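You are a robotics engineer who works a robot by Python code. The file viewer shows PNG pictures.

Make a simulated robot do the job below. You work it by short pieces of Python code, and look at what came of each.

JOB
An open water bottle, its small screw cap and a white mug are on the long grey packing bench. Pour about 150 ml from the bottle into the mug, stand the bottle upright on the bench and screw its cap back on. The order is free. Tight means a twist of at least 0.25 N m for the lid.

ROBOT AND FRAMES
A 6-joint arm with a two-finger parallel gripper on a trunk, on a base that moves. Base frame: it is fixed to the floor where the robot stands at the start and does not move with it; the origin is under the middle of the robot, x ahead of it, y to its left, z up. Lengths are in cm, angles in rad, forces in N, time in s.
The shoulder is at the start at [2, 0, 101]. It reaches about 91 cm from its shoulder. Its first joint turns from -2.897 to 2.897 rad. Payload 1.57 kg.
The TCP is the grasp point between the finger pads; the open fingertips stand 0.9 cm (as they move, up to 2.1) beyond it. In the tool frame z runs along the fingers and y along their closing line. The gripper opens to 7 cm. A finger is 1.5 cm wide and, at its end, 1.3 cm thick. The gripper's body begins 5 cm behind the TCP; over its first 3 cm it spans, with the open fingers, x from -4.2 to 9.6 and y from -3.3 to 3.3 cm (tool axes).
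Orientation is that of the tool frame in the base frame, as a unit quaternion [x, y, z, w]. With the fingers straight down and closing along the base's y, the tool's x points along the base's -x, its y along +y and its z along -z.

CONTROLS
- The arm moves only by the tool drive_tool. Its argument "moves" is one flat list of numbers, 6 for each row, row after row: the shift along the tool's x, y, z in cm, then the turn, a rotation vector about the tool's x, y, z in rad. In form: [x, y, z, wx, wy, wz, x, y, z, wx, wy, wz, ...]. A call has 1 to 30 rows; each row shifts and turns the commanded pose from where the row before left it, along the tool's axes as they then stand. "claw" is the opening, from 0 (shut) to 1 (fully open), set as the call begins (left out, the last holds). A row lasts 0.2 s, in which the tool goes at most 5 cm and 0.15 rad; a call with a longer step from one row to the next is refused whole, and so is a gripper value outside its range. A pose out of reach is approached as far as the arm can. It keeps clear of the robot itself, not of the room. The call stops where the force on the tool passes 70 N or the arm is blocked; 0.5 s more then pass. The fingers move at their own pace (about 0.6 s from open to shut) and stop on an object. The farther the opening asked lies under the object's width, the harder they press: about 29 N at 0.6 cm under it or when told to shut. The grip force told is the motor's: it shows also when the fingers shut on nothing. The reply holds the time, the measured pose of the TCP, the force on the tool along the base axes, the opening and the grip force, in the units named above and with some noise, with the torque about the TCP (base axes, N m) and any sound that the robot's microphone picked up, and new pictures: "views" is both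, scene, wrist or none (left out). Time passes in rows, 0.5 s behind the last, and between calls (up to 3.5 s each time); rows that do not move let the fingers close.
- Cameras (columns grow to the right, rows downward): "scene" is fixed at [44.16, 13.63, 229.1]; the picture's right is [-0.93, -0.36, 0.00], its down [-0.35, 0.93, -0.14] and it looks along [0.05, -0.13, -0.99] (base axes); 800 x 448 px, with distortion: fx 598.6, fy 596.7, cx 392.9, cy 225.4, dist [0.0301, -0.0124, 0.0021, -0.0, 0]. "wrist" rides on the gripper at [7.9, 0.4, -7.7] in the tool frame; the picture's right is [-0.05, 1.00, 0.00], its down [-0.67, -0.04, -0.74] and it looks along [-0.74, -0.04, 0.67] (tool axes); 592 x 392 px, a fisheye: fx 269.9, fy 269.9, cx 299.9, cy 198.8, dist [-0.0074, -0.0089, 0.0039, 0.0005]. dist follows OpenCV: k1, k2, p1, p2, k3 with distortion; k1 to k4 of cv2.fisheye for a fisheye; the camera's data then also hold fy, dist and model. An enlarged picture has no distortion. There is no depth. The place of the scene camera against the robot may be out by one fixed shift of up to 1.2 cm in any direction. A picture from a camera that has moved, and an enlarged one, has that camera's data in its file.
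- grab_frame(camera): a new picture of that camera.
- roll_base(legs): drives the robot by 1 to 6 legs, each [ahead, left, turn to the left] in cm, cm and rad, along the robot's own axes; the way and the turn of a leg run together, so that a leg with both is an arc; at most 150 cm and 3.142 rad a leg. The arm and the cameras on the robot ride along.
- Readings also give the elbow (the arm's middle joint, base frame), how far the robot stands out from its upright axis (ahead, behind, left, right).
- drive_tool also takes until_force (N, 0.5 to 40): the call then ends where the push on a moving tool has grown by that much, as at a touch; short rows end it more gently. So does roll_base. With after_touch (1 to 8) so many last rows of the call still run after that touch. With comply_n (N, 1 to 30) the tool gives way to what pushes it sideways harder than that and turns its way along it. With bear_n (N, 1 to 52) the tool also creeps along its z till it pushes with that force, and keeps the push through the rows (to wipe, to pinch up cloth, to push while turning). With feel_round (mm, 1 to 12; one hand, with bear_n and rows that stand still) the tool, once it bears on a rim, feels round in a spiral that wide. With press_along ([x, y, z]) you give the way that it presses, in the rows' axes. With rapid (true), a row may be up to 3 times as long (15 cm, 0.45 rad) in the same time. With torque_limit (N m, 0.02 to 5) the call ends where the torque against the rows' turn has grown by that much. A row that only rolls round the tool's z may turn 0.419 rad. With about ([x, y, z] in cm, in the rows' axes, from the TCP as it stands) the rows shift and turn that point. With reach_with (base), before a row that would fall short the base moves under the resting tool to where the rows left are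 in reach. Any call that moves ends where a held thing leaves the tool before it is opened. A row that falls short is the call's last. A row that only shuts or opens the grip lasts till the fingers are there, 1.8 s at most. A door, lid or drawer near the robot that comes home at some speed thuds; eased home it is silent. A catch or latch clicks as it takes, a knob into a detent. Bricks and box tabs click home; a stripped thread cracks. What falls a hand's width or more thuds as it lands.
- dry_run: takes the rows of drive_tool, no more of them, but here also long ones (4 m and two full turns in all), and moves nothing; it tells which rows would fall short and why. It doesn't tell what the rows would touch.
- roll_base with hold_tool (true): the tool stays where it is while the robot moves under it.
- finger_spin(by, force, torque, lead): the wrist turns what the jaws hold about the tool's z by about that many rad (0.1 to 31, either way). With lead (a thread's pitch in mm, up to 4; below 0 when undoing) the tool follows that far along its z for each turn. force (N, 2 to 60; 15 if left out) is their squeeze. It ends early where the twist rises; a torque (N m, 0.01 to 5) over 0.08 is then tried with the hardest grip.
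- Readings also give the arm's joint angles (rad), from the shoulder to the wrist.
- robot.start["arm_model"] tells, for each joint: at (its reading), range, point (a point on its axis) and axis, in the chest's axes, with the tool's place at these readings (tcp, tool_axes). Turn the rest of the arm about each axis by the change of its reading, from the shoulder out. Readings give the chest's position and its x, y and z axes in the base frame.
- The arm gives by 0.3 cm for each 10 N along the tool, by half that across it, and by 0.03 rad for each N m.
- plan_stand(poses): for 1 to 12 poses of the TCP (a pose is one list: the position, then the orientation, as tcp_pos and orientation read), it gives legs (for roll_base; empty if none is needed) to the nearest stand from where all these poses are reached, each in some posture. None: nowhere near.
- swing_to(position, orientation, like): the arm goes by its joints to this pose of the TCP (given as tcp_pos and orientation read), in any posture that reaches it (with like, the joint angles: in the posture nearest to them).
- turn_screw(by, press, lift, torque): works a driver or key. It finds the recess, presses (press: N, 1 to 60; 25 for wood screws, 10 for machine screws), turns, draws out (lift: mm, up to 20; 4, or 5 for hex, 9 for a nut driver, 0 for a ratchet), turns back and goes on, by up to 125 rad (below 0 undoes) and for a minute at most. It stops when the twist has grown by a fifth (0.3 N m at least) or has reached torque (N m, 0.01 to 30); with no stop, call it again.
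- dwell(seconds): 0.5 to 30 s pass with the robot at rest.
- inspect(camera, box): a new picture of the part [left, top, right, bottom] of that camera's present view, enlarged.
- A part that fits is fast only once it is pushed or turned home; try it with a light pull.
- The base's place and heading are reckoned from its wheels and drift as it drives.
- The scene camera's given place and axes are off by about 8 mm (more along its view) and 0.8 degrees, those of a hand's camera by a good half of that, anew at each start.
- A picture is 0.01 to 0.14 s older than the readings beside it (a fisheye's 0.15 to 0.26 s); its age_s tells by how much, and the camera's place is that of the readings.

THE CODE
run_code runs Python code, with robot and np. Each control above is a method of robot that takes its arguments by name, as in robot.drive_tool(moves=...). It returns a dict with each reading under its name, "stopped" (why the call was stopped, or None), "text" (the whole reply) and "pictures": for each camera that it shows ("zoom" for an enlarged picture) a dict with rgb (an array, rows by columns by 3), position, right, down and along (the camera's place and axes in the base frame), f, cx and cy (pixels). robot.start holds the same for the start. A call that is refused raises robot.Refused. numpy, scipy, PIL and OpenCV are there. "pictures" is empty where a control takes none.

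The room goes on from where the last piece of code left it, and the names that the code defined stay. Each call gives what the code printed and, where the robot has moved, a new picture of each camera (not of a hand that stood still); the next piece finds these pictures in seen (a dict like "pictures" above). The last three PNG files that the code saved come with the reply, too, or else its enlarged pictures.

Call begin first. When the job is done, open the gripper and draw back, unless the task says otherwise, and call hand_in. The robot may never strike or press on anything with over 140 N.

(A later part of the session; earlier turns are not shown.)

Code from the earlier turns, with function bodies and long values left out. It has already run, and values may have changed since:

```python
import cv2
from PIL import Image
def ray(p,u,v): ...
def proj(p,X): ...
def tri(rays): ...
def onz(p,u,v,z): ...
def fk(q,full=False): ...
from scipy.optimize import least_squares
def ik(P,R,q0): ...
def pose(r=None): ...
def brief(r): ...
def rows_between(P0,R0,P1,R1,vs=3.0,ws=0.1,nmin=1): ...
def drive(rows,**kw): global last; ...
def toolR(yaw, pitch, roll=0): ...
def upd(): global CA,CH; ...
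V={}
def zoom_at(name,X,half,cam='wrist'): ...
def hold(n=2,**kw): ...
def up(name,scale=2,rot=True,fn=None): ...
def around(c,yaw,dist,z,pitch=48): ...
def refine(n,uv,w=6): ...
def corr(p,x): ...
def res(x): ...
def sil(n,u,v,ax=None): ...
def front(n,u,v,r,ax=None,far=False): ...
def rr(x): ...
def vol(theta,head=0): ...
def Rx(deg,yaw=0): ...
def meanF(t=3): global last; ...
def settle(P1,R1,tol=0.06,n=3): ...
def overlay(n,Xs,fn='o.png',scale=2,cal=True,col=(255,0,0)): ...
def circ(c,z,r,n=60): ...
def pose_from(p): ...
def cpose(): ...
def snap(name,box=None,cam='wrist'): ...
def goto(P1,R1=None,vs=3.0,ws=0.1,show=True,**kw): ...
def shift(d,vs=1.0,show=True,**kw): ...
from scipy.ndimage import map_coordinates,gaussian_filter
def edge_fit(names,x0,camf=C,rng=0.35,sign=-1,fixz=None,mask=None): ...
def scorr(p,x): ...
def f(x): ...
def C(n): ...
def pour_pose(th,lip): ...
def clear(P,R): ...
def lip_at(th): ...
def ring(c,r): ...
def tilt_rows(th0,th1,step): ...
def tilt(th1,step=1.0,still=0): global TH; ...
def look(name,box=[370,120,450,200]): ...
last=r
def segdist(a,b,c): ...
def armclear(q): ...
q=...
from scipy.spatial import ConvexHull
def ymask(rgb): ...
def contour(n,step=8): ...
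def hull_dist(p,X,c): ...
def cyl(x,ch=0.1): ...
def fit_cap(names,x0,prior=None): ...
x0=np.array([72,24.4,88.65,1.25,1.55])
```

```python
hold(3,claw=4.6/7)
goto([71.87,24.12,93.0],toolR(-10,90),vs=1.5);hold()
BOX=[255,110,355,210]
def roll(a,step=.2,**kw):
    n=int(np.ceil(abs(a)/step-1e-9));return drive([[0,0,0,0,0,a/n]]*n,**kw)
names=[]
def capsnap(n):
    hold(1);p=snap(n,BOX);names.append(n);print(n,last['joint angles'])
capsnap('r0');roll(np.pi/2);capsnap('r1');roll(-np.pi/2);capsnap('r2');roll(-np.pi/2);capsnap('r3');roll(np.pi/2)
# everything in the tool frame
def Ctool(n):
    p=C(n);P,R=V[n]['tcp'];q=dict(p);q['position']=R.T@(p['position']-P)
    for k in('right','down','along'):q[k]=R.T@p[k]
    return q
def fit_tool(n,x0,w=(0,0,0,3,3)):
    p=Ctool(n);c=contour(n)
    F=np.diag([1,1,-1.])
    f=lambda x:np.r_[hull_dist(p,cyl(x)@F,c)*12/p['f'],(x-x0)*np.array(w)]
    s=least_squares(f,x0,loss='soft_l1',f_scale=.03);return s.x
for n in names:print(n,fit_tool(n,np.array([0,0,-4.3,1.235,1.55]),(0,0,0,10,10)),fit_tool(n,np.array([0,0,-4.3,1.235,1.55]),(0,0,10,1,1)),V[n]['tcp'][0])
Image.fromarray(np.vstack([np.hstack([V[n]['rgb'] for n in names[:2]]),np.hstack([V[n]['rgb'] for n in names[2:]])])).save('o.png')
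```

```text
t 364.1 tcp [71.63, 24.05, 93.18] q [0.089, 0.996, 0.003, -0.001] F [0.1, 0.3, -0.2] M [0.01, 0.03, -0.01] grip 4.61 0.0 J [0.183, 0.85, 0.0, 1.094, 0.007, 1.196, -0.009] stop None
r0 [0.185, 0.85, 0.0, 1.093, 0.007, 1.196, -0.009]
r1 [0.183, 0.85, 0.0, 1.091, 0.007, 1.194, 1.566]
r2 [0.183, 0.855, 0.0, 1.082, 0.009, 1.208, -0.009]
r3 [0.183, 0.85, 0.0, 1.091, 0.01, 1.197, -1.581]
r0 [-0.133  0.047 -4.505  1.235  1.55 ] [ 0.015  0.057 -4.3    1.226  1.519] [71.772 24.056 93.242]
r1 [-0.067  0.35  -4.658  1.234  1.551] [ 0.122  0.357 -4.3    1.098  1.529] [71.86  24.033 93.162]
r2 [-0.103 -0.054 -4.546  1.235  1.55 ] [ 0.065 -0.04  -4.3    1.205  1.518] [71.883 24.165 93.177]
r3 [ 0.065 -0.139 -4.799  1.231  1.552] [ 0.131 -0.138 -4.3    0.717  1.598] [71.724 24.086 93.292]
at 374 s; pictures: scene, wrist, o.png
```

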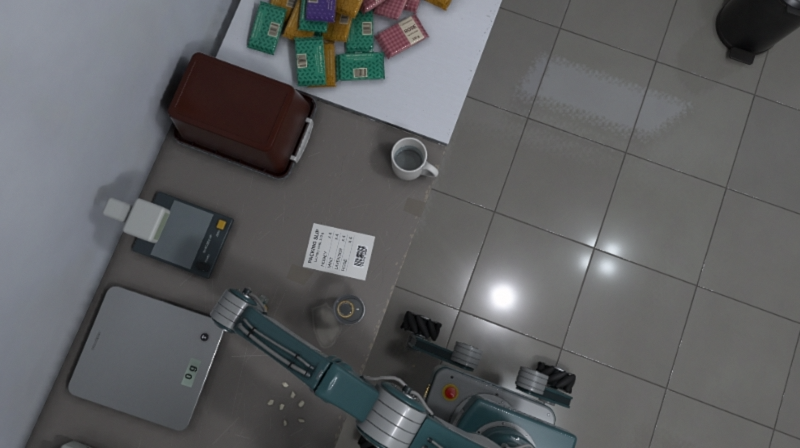

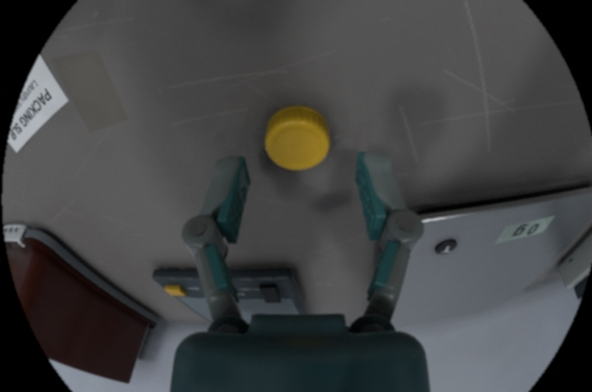

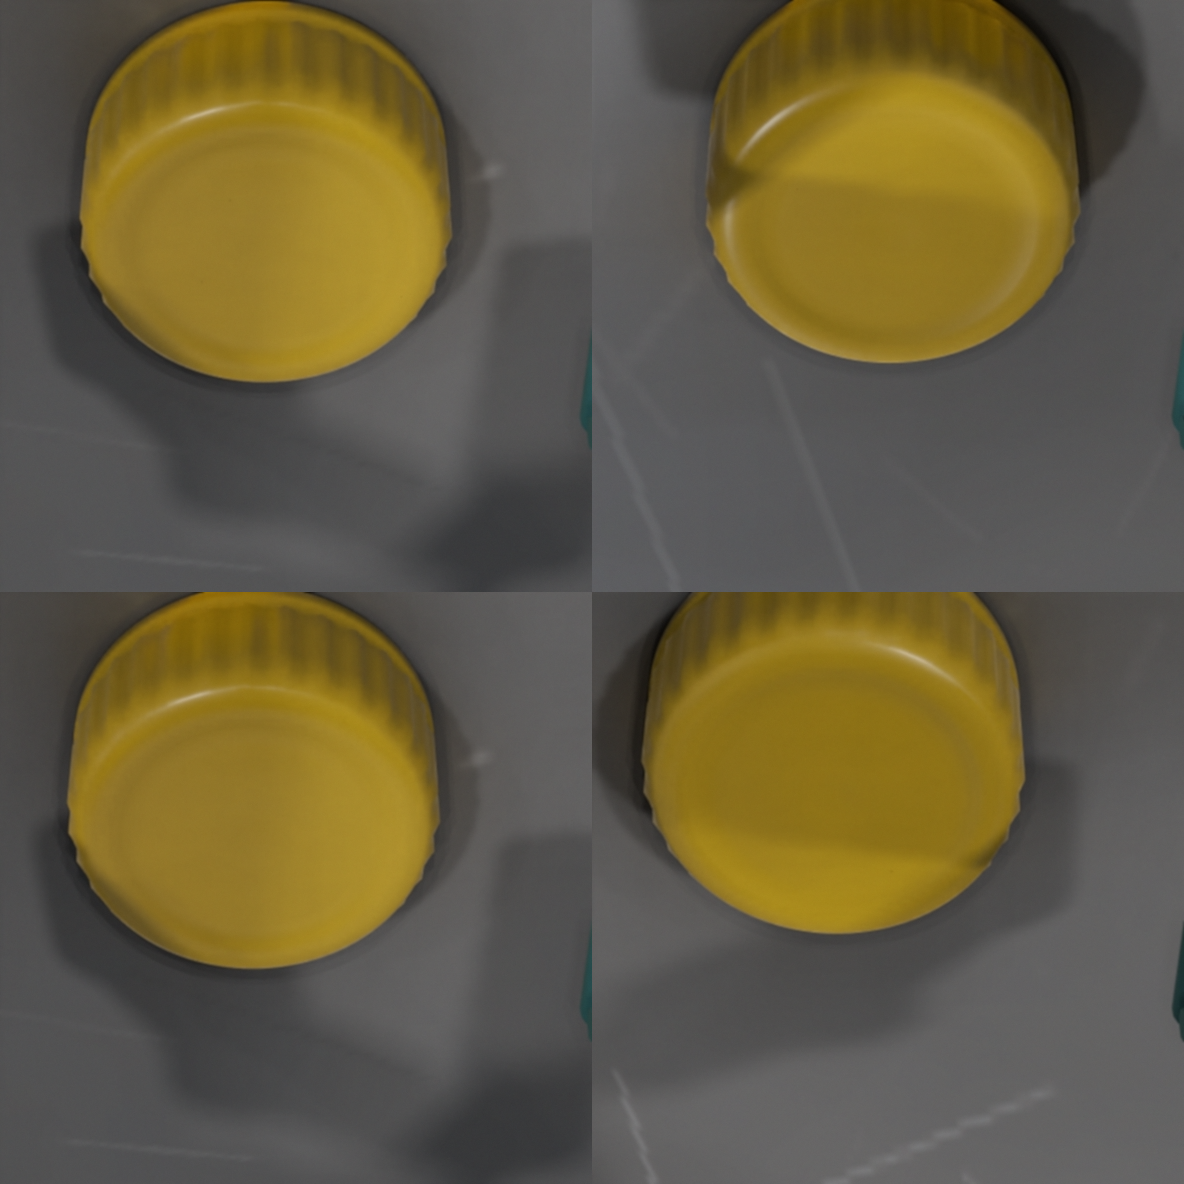

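```python
def contour(n,step=8):
    m=ymask(V[n]['rgb']);c=max(cv2.findContours(m.astype(np.uint8),cv2.RETR_EXTERNAL,cv2.CHAIN_APPROX_NONE)[0],key=len)[:,0].astype(float)
    h,w=m.shape;c=c[(c[:,0]>3)&(c[:,0]<w-4)&(c[:,1]>3)&(c[:,1]<h-4)];return c[::step]
res_={}
for n in names:
    res_[n]=fit_tool(n,np.array([0,0,-4.5,1.235,1.548]),(0,0,30,30,30));print(n,res_[n],fit_tool(n,np.array([0,0,-4.5,1.235,1.548]),(0,0,0,30,30)))
AX=(res_['r1'][:2]+res_['r3'][:2])/2;print('axis',AX,'off r1',res_['r1'][:2]-AX,'off r0',res_['r0'][:2]-AX,'off r2',res_['r2'][:2]-AX)
BOX=[250,95,360,205]
capsnap('r4');print(fit_tool('r4',np.array([0,0,-4.5,1.235,1.548]),(0,0,30,30,30))[:2]-AX)
```

```text
r0 [-0.131  0.048 -4.5    1.235  1.548] [-0.126  0.048 -4.493  1.235  1.548]
r1 [ 0.083  0.355 -4.5    1.235  1.547] [ 0.045  0.354 -4.551  1.235  1.548]
r2 [-0.064 -0.051 -4.5    1.235  1.548] [-0.078 -0.052 -4.52   1.235  1.548]
r3 [ 0.366 -0.118 -4.5    1.235  1.548] [ 0.372 -0.117 -4.492  1.235  1.548]
axis [0.224 0.119] off r1 [-0.142  0.236] off r0 [-0.355 -0.071] off r2 [-0.288 -0.169]
r4 [0.183, 0.852, 0.0, 1.087, 0.007, 1.199, -0.005]
[-0.194 -0.162]
at 374 s; pictures: scene, wrist, 282_zoom.png
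```

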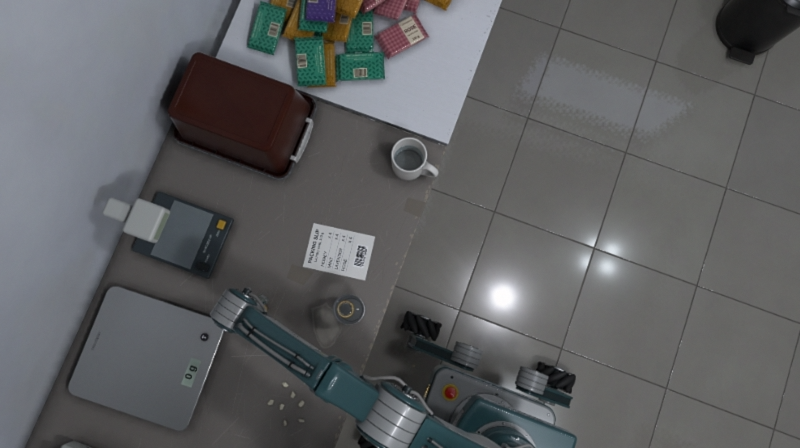

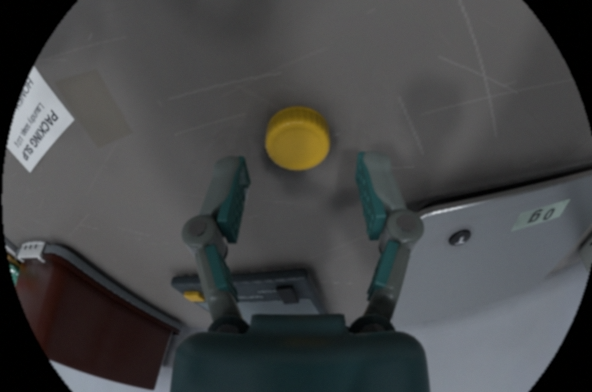

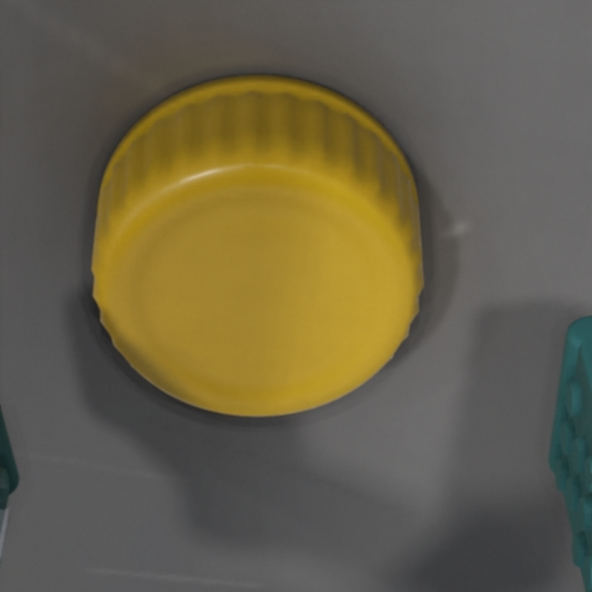

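```python
AX=np.array([0.2,0.1])
drive([[-0.2,-0.15,0,0,0,0]]+[[0,0,0.3,0,0,0]]*6)
BOX=[250,105,360,215]
def capoff(n,z):
    snap(n,BOX);x=fit_tool(n,np.array([0,0,-z,1.235,1.548]),(0,0,0,30,30));print(n,x,'off',x[:2]-AX,last['tcp_pos'],V[n]['tcp'][0]);return x
hold(1);x=capoff('r5',2.7);print(V['r5']['tcp'][1])
```

```text
r5 [ 0.151  0.129 -2.75   1.235  1.548] off [-0.049  0.029] [71.93, 23.85, 91.51] [71.923 23.968 91.492]
[[-0.984  0.176  0.003]
 [ 0.176  0.984  0.005]
 [-0.002  0.005 -1.   ]]
at 376 s; pictures: scene, wrist, 286_zoom.png
```

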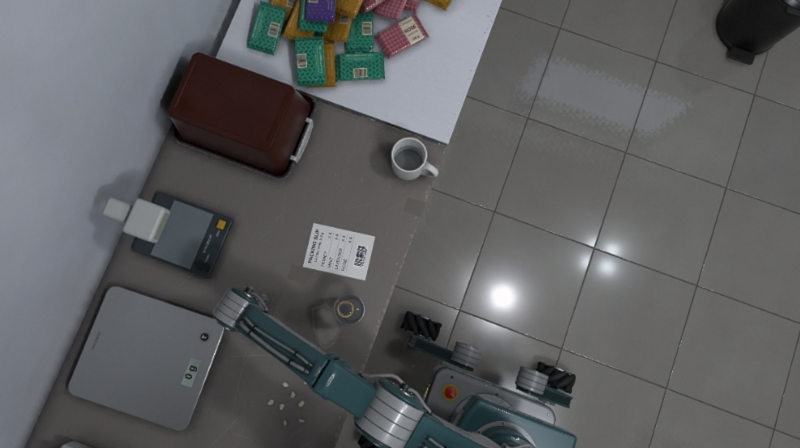

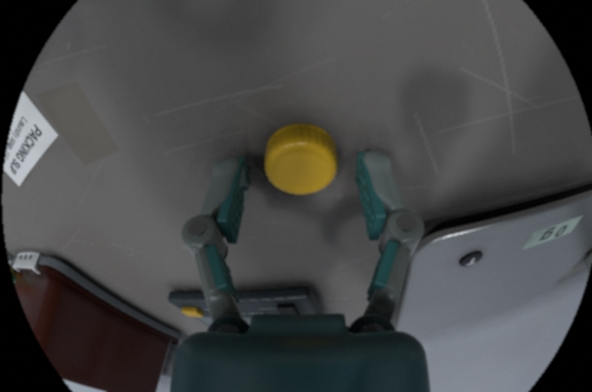

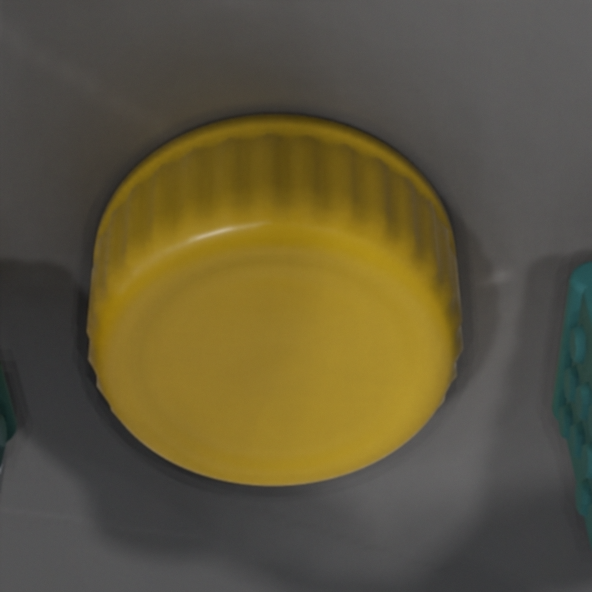

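```python
drive([[-0.02,0,0.25,0,0,0]]*2);hold(1);x=capoff('r6',2.25)
r=hold(3,claw=3.5/7)
r=hold(4,claw=0.0);brief(r);print(meanF(1))
x=capoff('r7',2.25)
shift([0,0,4],vs=.7)
x=capoff('r8',2.25)
up('r8',2,False)
```

```text
r6 [ 0.189  0.175 -2.176  1.235  1.548] off [-0.011  0.075] [72.08, 23.8, 90.87] [72.127 23.921 90.936]
t 380.0 tcp [71.98, 23.86, 90.99] q [0.089, 0.996, 0.002, 0.0] F [-1.7, 0.0, 4.1] M [-0.01, 0.02, -0.02] grip 3.11 29.1 J [0.185, 0.881, 0.0, 1.1, 0.005, 1.159, -0.009] stop None
[-0.58  0.56  3.29]
r7 [ 0.103  0.169 -2.242  1.235  1.548] off [-0.097  0.069] [71.98, 23.86, 90.99] [72.062 23.946 90.971]
t 382.6 tcp [71.96, 23.81, 94.83] q [0.088, 0.996, 0.002, 0.0] F [0.1, -0.1, -0.2] M [0.0, 0.02, 0.03] grip 3.11 28.2 J [0.187, 0.845, 0.0, 1.056, 0.005, 1.241, -0.009] stop None
r8 [ 0.075  0.159 -2.276  1.235  1.548] off [-0.125  0.059] [71.96, 23.81, 94.83] [71.967 23.925 94.777]
at 383 s; pictures: scene, wrist, r8.png
```

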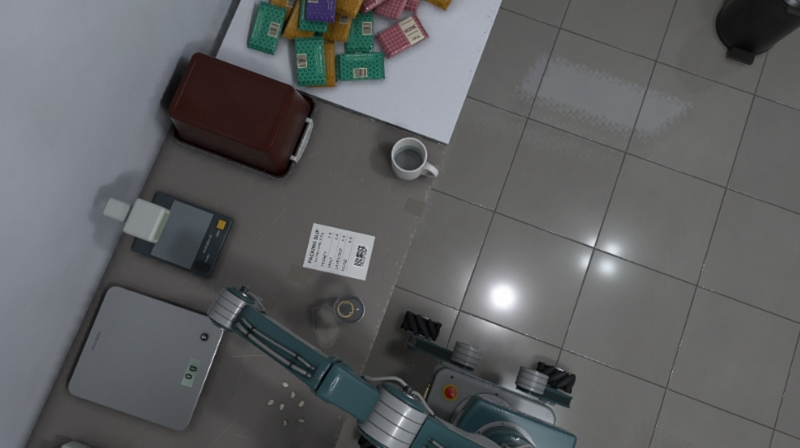

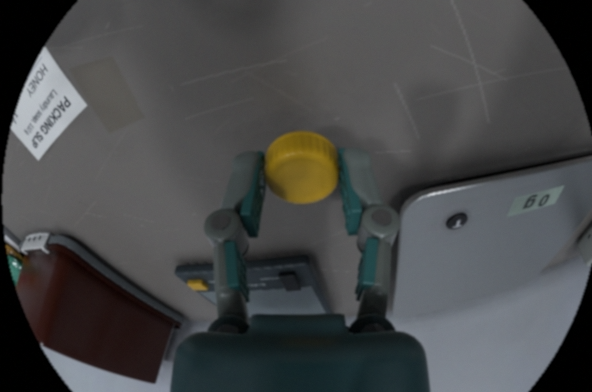

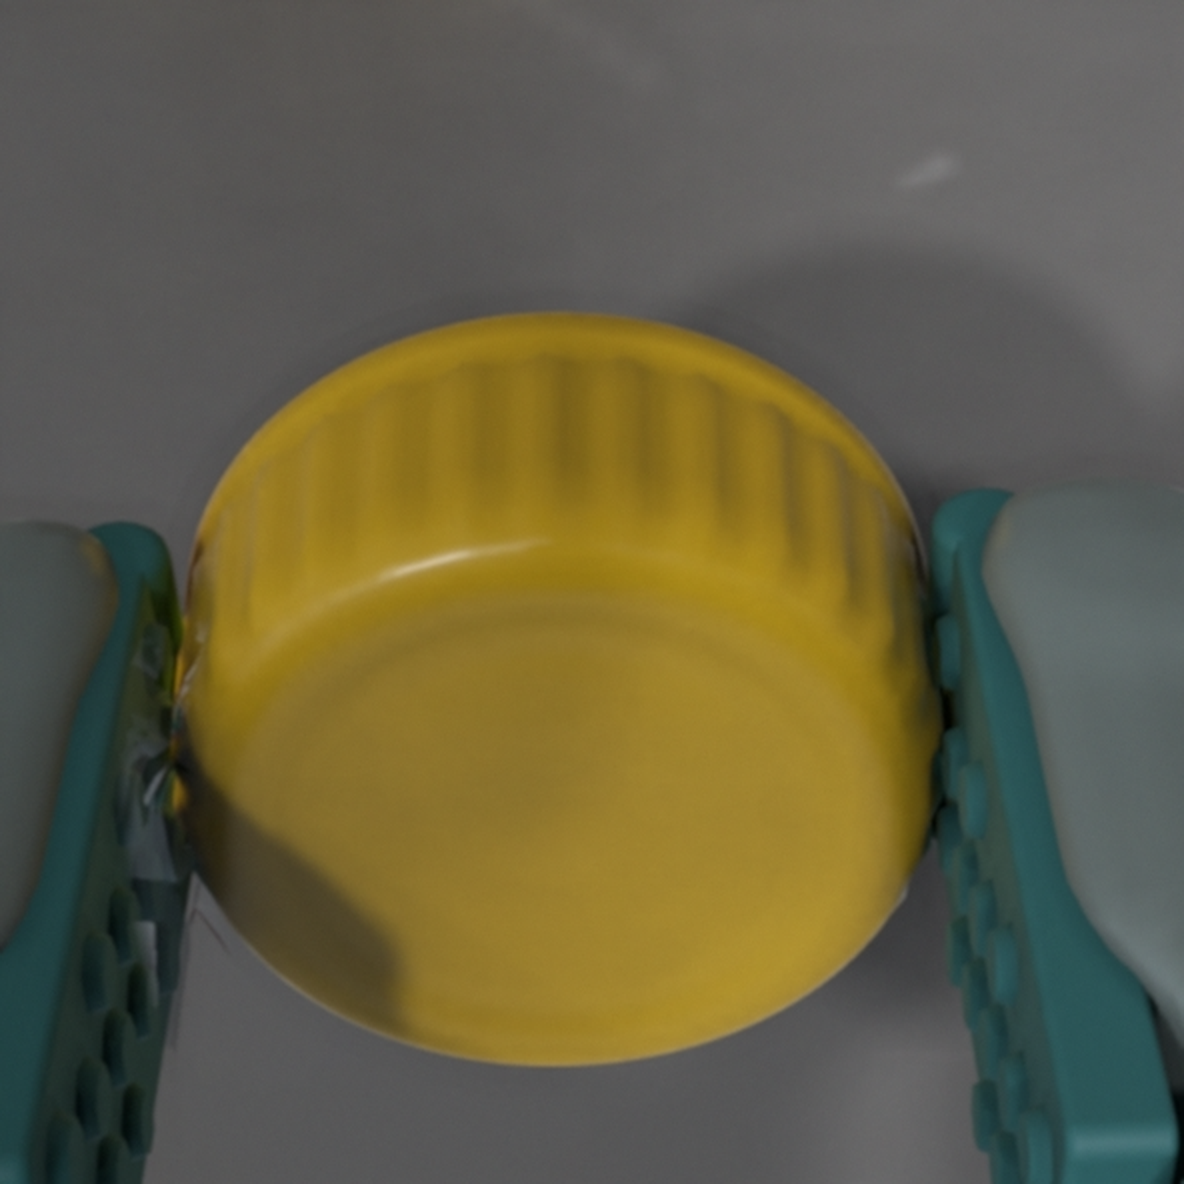

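```python
goto([66,29,106],toolR(-10,90),vs=2)
goto([56,29,119],toolR(-15,90),vs=2)
goto([52.2,16.5,119],toolR(-23,90),vs=2)
goto([52.2,16.5,116.5],toolR(-23,90),vs=1);hold(1)
BOX2=[240,40,360,160]
snap('n0',BOX2);up('n0',2,False)
```

```text
t 384.5 tcp [65.99, 29.05, 106.07] q [0.088, 0.996, 0.002, 0.0] F [-0.9, -0.1, -0.2] M [0.02, 0.01, -0.01] grip 3.11 28.5 J [0.119, 0.552, 0.0, 1.248, 0.005, 1.339, 0.059] stop None
t 386.8 tcp [56.19, 28.88, 119.05] q [0.13, 0.992, -0.002, 0.0] F [-0.5, -0.3, 1.0] M [-0.02, 0.0, 0.01] grip 3.11 28.9 J [0.143, 0.248, 0.0, 1.34, -0.002, 1.553, 0.117] stop None
t 389.2 tcp [52.2, 16.68, 119.16] q [0.199, 0.98, 0.001, 0.0] F [-0.1, 0.6, -0.5] M [0.01, 0.01, 0.02] grip 3.11 28.9 J [0.408, 0.229, 0.0, 1.365, 0.002, 1.546, -0.007] stop None
t 390.2 tcp [51.97, 16.56, 116.58] q [0.199, 0.98, 0.001, 0.0] F [0.1, 0.6, 0.3] M [0.01, 0.0, 0.03] grip 3.11 28.9 J [0.415, 0.223, 0.0, 1.442, 0.003, 1.477, -0.012] stop None
at 390 s; pictures: scene, wrist, n0.png
```

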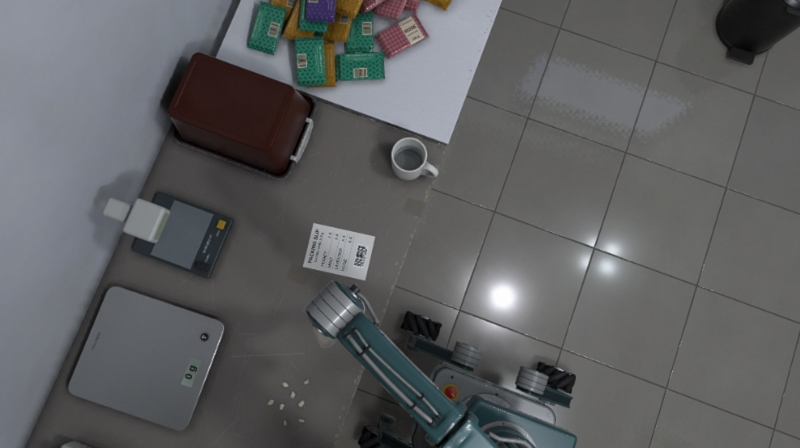

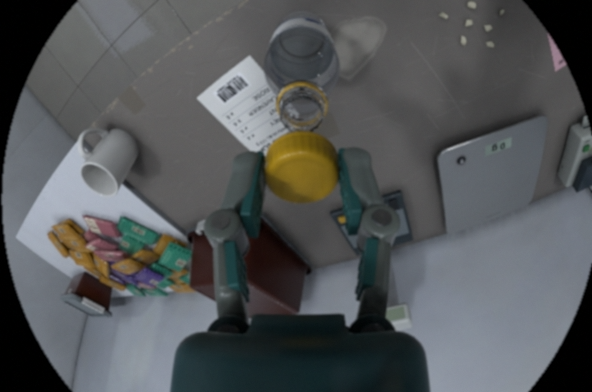

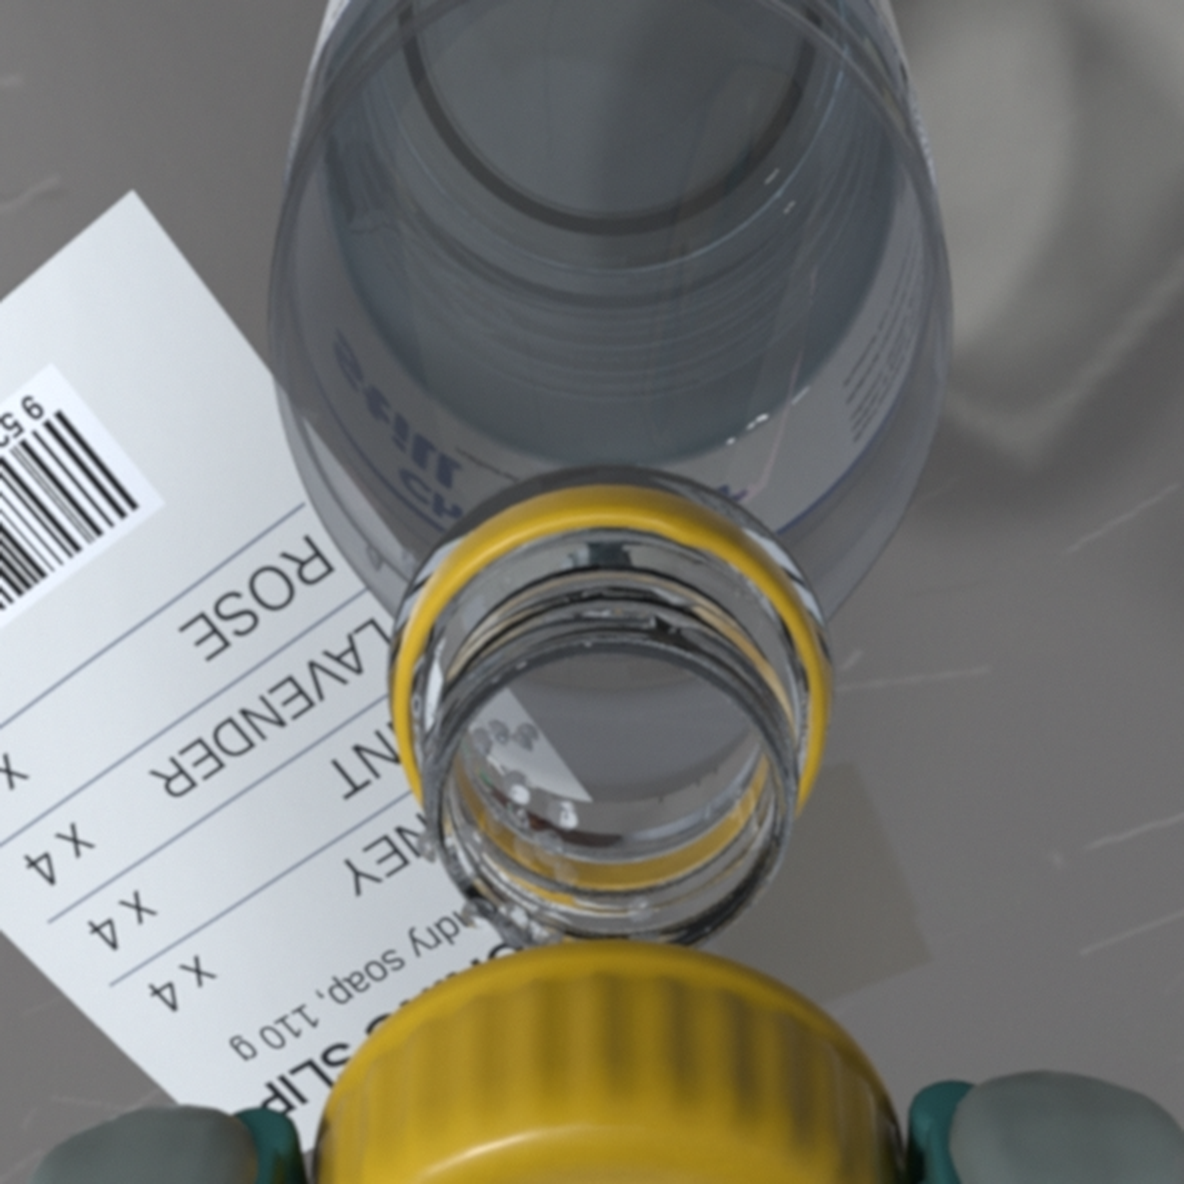

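```python
def ring_pts(n):
    f=gaussian_filter(V[n]['rgb'].astype(float),(1,1,0));s=(f[...,0]+f[...,1])/2-f[...,2]
    m=(s>0.36*(f[...,0]+f[...,1])/2)&(f[...,0]>=f[...,1])&(s>25)
    p=Ctool(n);F=np.diag([1,1,-1.])
    uv=proj(p,cyl(np.array([0.1,0.16,-2.27-.03,1.3,1.6]))@F);cm=np.zeros(m.shape,np.uint8);cv2.fillConvexPoly(cm,cv2.convexHull(uv.astype(np.int32)),1)
    m&=cm==0
    k,lab,st,_=cv2.connectedComponentsWithStats(m.astype(np.uint8));m=lab==1+np.argmax(st[1:,4])
    ys,xs=np.nonzero(m);y0=ys.min();w=xs.max()-xs.min()
    pts=[(x,ys[xs==x].min()) for x in range(xs.min()+int(.15*w),xs.max()-int(.15*w),5) if (xs==x).any()]
    for y in range(y0+int(.15*w),y0+int(.52*w),4):
        if (ys==y).any():pts+=[(xs[ys==y].min(),y),(xs[ys==y].max(),y)]
    return np.array(pts,float)
def fit_ring(n,z,r=1.57,w=(0,0,0,30,30)):
    p=Ctool(n);c=ring_pts(n);F=np.diag([1,1,-1.]);x0=np.array([0.1,0.1,-z,0.4,r])
    f=lambda x:np.r_[hull_dist(p,cyl(x,0.01)@F,c)*15/p['f'],(x-x0)*np.array(w)]
    s=least_squares(f,x0,loss='soft_l1',f_scale=.02);return s.x,np.median(abs(s.fun))
print(fit_ring('n0',8.1),fit_ring('n0',116.55-108.4,w=(0,0,30,30,0)))
drive([[0,0,0.5,0,0,0]]*4)
BOX2=[245,70,355,180];rn=[]
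def necksnap(n):
    hold(1);snap(n,BOX2);rn.append(n);P,R=V[n]['tcp']
    x,e=fit_ring(n,P[2]-108.4);x2,e2=fit_ring(n,6.15,w=(0,0,30,30,0))
    print(n,x,round(e,3),x2,'world',(P+R@(x2[:3]*[1,1,-1])),'tcp',P,last['tcp_pos'],last['joint angles'][-1]);return x2
a0=necksnap('n1');roll(np.pi/2);a1=necksnap('n2');roll(-np.pi/2);a2=necksnap('n3');roll(-np.pi/2);a3=necksnap('n4')
ims=[]
for n in rn:
    im=V[n]['rgb'].copy()
    for u,v in ring_pts(n):cv2.circle(im,(int(u),int(v)),1,(255,0,0),-1)
    ims.append(im)
Image.fromarray(np.vstack([np.hstack(ims[:2]),np.hstack(ims[2:])])).save('o.png')
```

```text
(array([-0.537,  0.103, -8.48 ,  0.4  ,  1.57 ]), np.float64(0.016298800592867313)) (array([-0.357,  0.114, -8.15 ,  0.4  ,  1.536]), np.float64(0.016265351399349606))
n1 [-0.574  0.203 -6.531  0.4    1.57 ] 0.015 [-0.334  0.214 -6.15   0.4    1.525] world [ 52.306  16.621 108.406] tcp [ 51.908  16.549 114.555] [51.87, 16.39, 114.68] -0.014
n2 [ 0.016  0.705 -6.445  0.4    1.57 ] 0.017 [ 0.189  0.702 -6.15   0.4    1.535] world [ 52.636  16.335 108.481] tcp [ 51.892  16.402 114.628] [51.87, 16.35, 114.71] 1.553
n3 [-0.614  0.215 -6.587  0.4    1.57 ] 0.015 [-0.34   0.227 -6.15   0.4    1.518] world [ 52.275  16.488 108.52 ] tcp [ 51.891  16.415 114.672] [51.91, 16.35, 114.74] -0.01
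n4 [-0.048 -0.284 -6.282  0.4    1.57 ] 0.012 [ 0.031 -0.276 -6.15   0.4    1.554] world [ 52.231  16.269 108.505] tcp [ 51.965  16.414 114.654] [51.86, 16.39, 114.77] -1.58
at 399 s; pictures: scene, wrist, o.png
```

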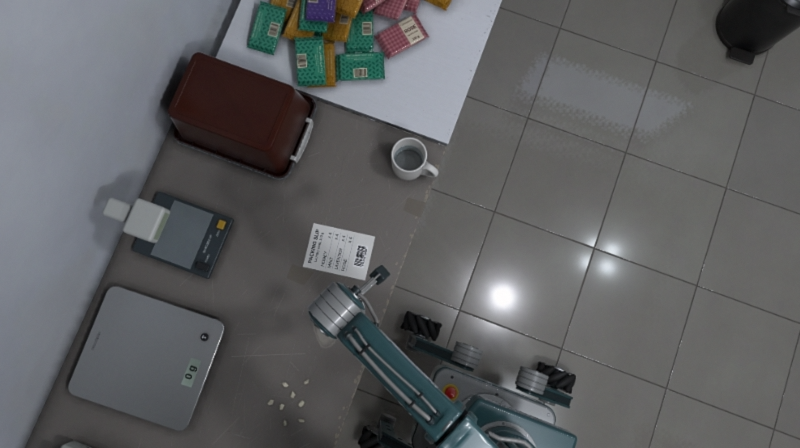

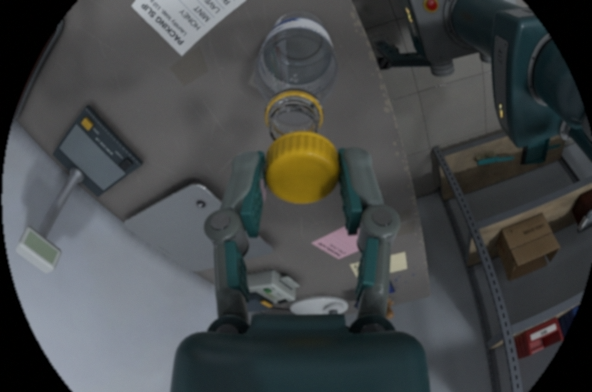

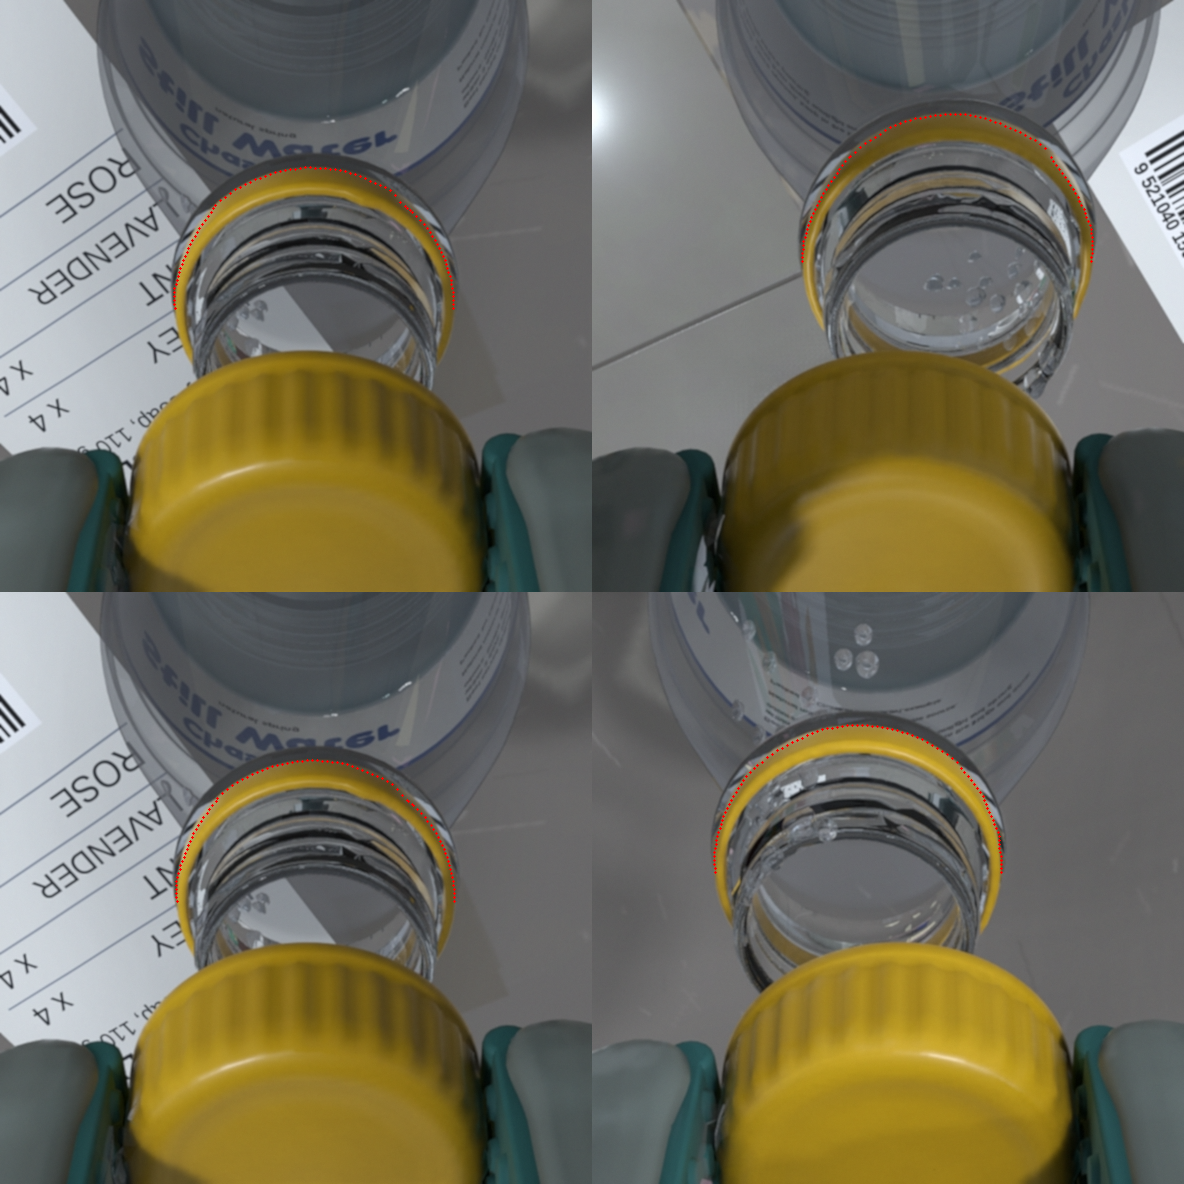

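```python
AXN=np.array([0.11,0.2]);rn=[]
drive([[-0.03,-0.24,0,0,0,0]]*2)
a=necksnap('n5');print(a[:2]-AXN)
roll(-1.2)
a=necksnap('n6');print(a[:2]-AXN)
drive([[0,0,0.4,0,0,0]]*4);hold(1);snap('n7',BOX2)
x,e=fit_ring('n7',4.55,w=(0,0,30,30,0));print(x,e,x[:2]-AXN,V['n7']['tcp'],last['tcp_pos'],last['orientation'])
Image.fromarray(np.hstack([V[n]['rgb'] for n in('n5','n6','n7')])).save('o.png')
```

```text
n5 [ 0.089  0.178 -6.265  0.4    1.57 ] 0.012 [ 0.157  0.181 -6.15   0.4    1.556] world [ 52.201  16.314 108.541] tcp [ 52.405  16.389 114.692] [52.49, 16.4, 114.66] -1.578
[ 0.047 -0.019]
n6 [ 0.075  0.185 -6.345  0.4    1.57 ] 0.01 [ 0.19   0.191 -6.15   0.4    1.547] world [ 52.437  16.062 108.384] tcp [ 52.426  16.328 114.535] [52.42, 16.33, 114.74] -2.78
[ 0.08  -0.009]
[ 0.237  0.218 -4.55   0.4    1.551] 0.009402115441315199 [0.127 0.018] (array([ 52.491,  16.337, 113.084]), array([[ 0.715, -0.699,  0.   ],
       [-0.699, -0.715,  0.001],
       [-0.   , -0.   , -1.   ]])) [52.39, 16.43, 113.07] [0.926, -0.377, 0.001, 0.001]
at 404 s; pictures: scene, wrist, o.png
```

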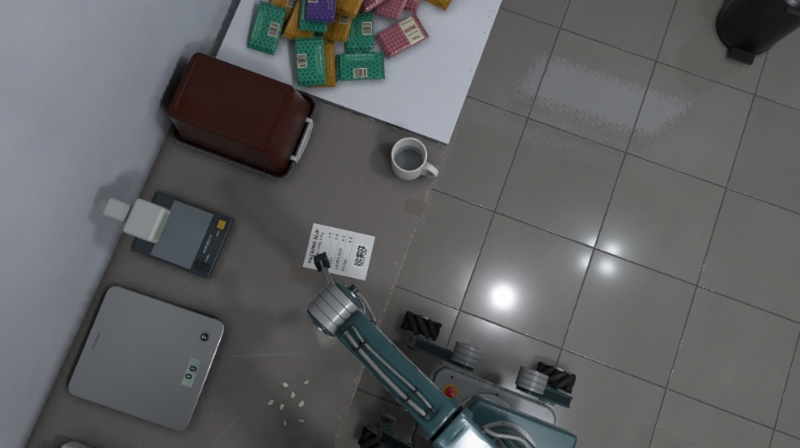

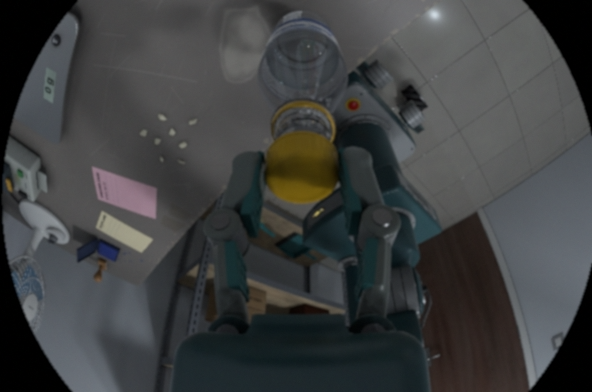

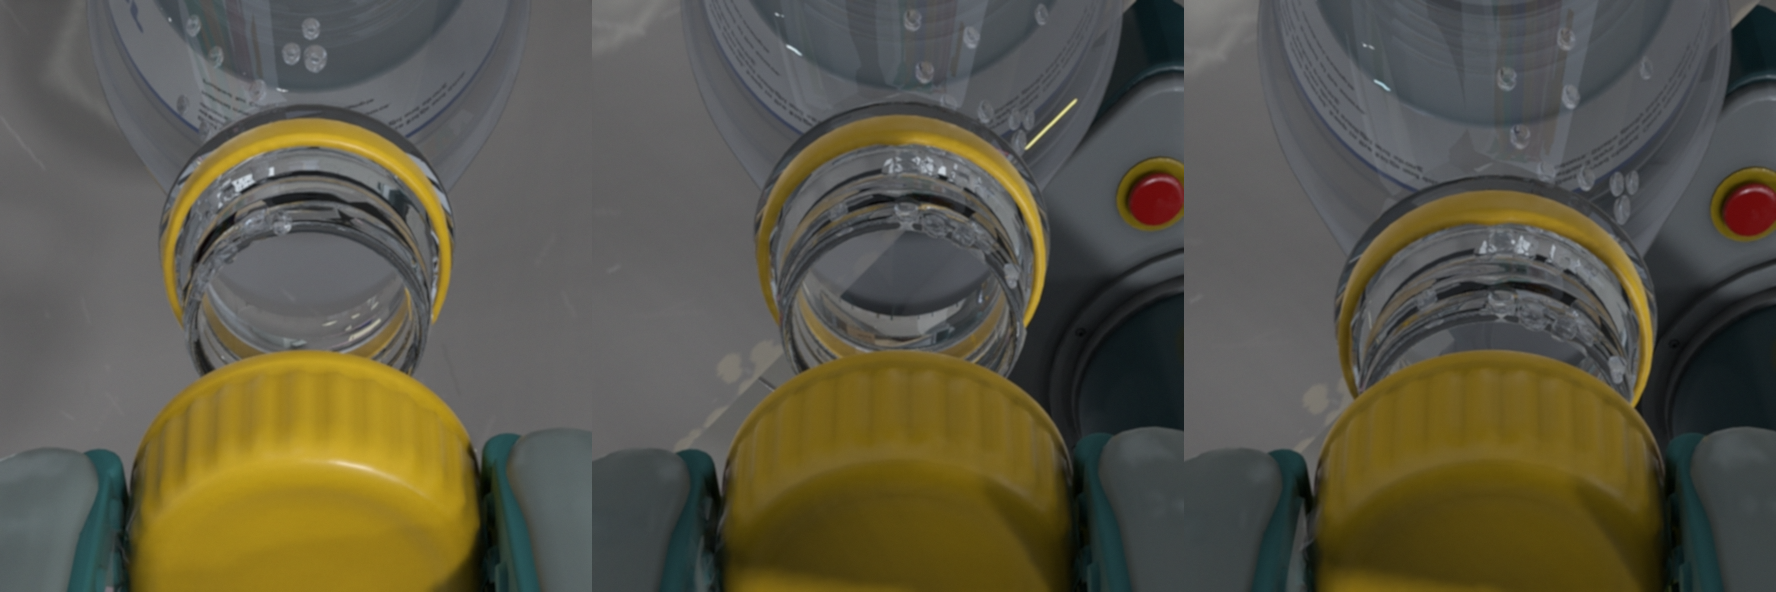

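```python
drive([[0.06,0.01,0,0,0,0]])
r=drive([[0,0,0.08,0,0,0]]*27,until_force=3.0);print(r['text'])
print(meanF(1.5),cpose()[0])
snap('n8',BOX2);up('n8',2,False)
```

```text
time_s: 409.1
tcp_pos: [52.39, 16.23, 111.59]
orientation: [0.926, -0.377, 0.001, 0.001]
wrist_force: [0.3, 0.0, 0.0]
moment: [0.02, -0.01, -0.03]
grip_width: 3.11
grip_force: 28.7
joint angles: [0.414, 0.244, 0.0, 1.553, 0.0, 1.344, -2.78]
elbow: [19.41, 30.5, 135.21]
joints allow a turn about the tool's z of: [5.76, -0.175]
robot x, y, heading: [6.03, 35.63, -0.002]
stands out: [54.3, 37.1, 32.0, 31.9]
chest position: [6.26, 35.54, 100.82]
chest axes: [[1.0, 0.0019, -0.0011], [-0.0019, 1.0, -0.0001], [0.0011, 0.0001, 1.0]]
stopped in row 21: the force on the tool changed by as much as was asked; the commanded pose now lies on the row's line, as far along as the tool got
[-0.21  0.23 -1.06] [ 52.501  16.207 111.608]
at 411 s; pictures: scene, wrist, n8.png
```

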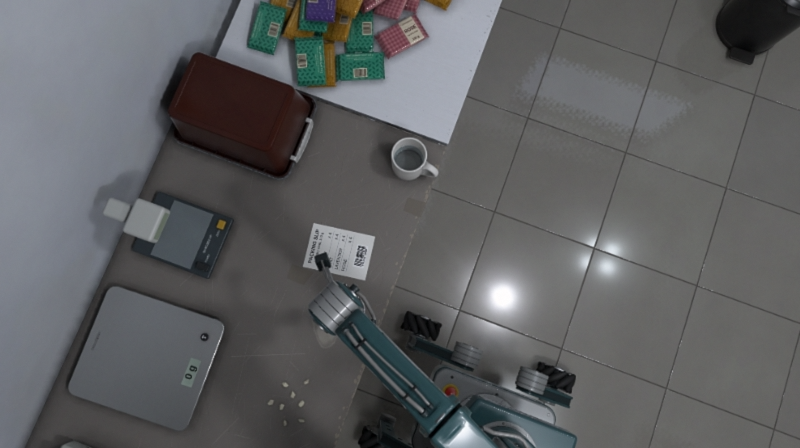

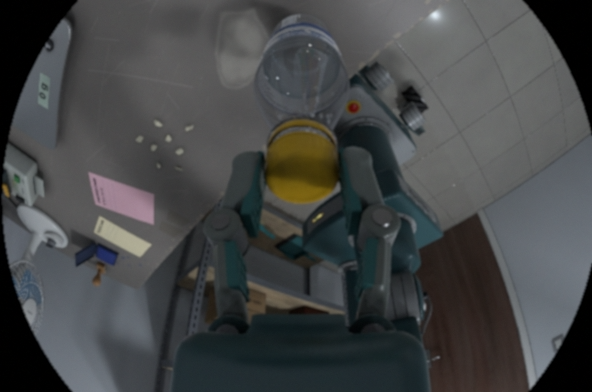

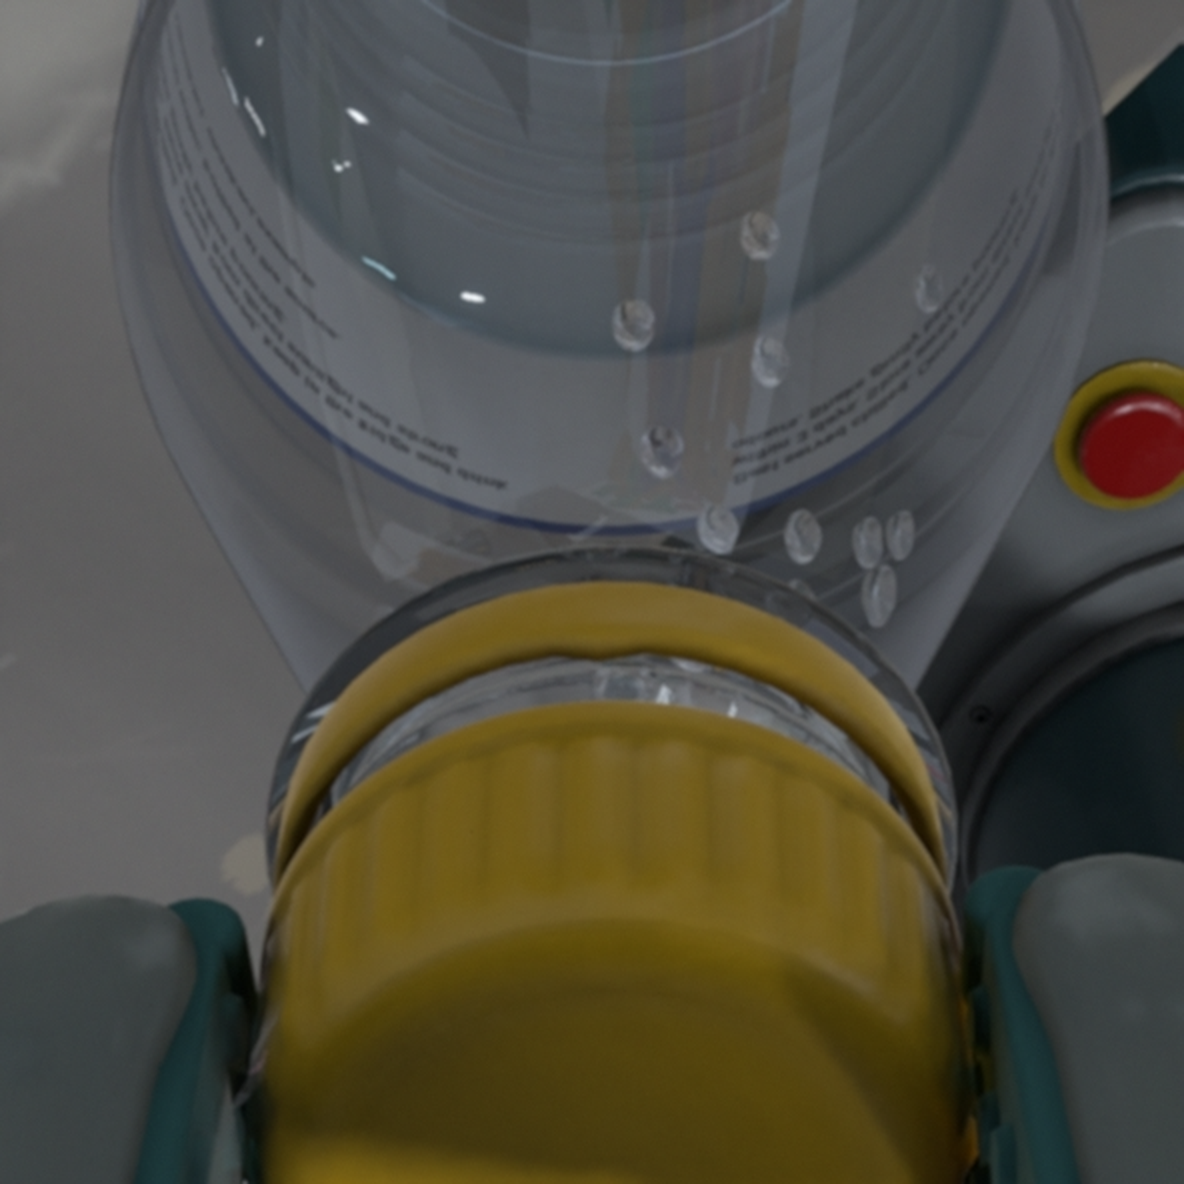

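```python
def unwrap(n,fn=None):
    # the bottle's label seen from above, resampled round the bottle's axis in room angles
    p=C(n);P,R=V[n]['tcp'];th=np.linspace(0,2*np.pi,900,endpoint=False);zs=np.linspace(101,94,200)
    c=np.array([52.4,16.3]);T,Z=np.meshgrid(th,zs)
    uv=proj(p,np.c_[c[0]+3.2*np.cos(T.ravel()),c[1]+3.2*np.sin(T.ravel()),Z.ravel()]).astype(np.float32)
    return cv2.remap(p['rgb'],uv[:,0].reshape(T.shape),uv[:,1].reshape(T.shape),cv2.INTER_LINEAR)
BOX3=[230,10,380,160]
snap('t0',BOX3)
r=drive([np.zeros(6)]*4,bear_n=8);brief(r);print(r.get('mean force'))
r=drive([[0,0,0,0,0,0.12]]*14,bear_n=8,torque_limit=0.15);print(r['text'])
snap('t1',BOX3)
Image.fromarray(np.hstack([V['t0']['rgb'],V['t1']['rgb']])).save('o.png')
Image.fromarray(np.vstack([unwrap('t0'),unwrap('t1')])).save('o2.png')
```

```text
t 411.5 tcp [52.4, 16.25, 111.59] q [0.926, -0.377, 0.001, 0.002] F [0.4, 1.4, 9.0] M [0.0, 0.12, -0.03] grip 3.11 28.7 J [0.414, 0.246, 0.0, 1.552, 0.0, 1.344, -2.78] stop None
[0.16, 0.69, 7.33]
time_s: 414.8
tcp_pos: [52.34, 16.35, 111.46]
orientation: [-0.339, 0.941, 0.002, 0.0]
wrist_force: [-0.5, 0.7, 7.5]
moment: [0.04, 0.05, 0.03]
grip_width: 3.11
grip_force: 29.1
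joint angles: [0.415, 0.246, 0.0, 1.555, 0.002, 1.344, -1.105]
elbow: [19.41, 30.5, 135.21]
joints allow a turn about the tool's z of: [4.014, -1.92]
robot x, y, heading: [6.03, 35.63, -0.002]
stands out: [51.3, 37.1, 32.0, 31.9]
chest position: [6.23, 35.56, 100.82]
chest axes: [[1.0, 0.0019, -0.0007], [-0.0019, 1.0, -0.0003], [0.0007, 0.0003, 1.0]]
at 415 s; pictures: scene, wrist, o.png, o2.png
```

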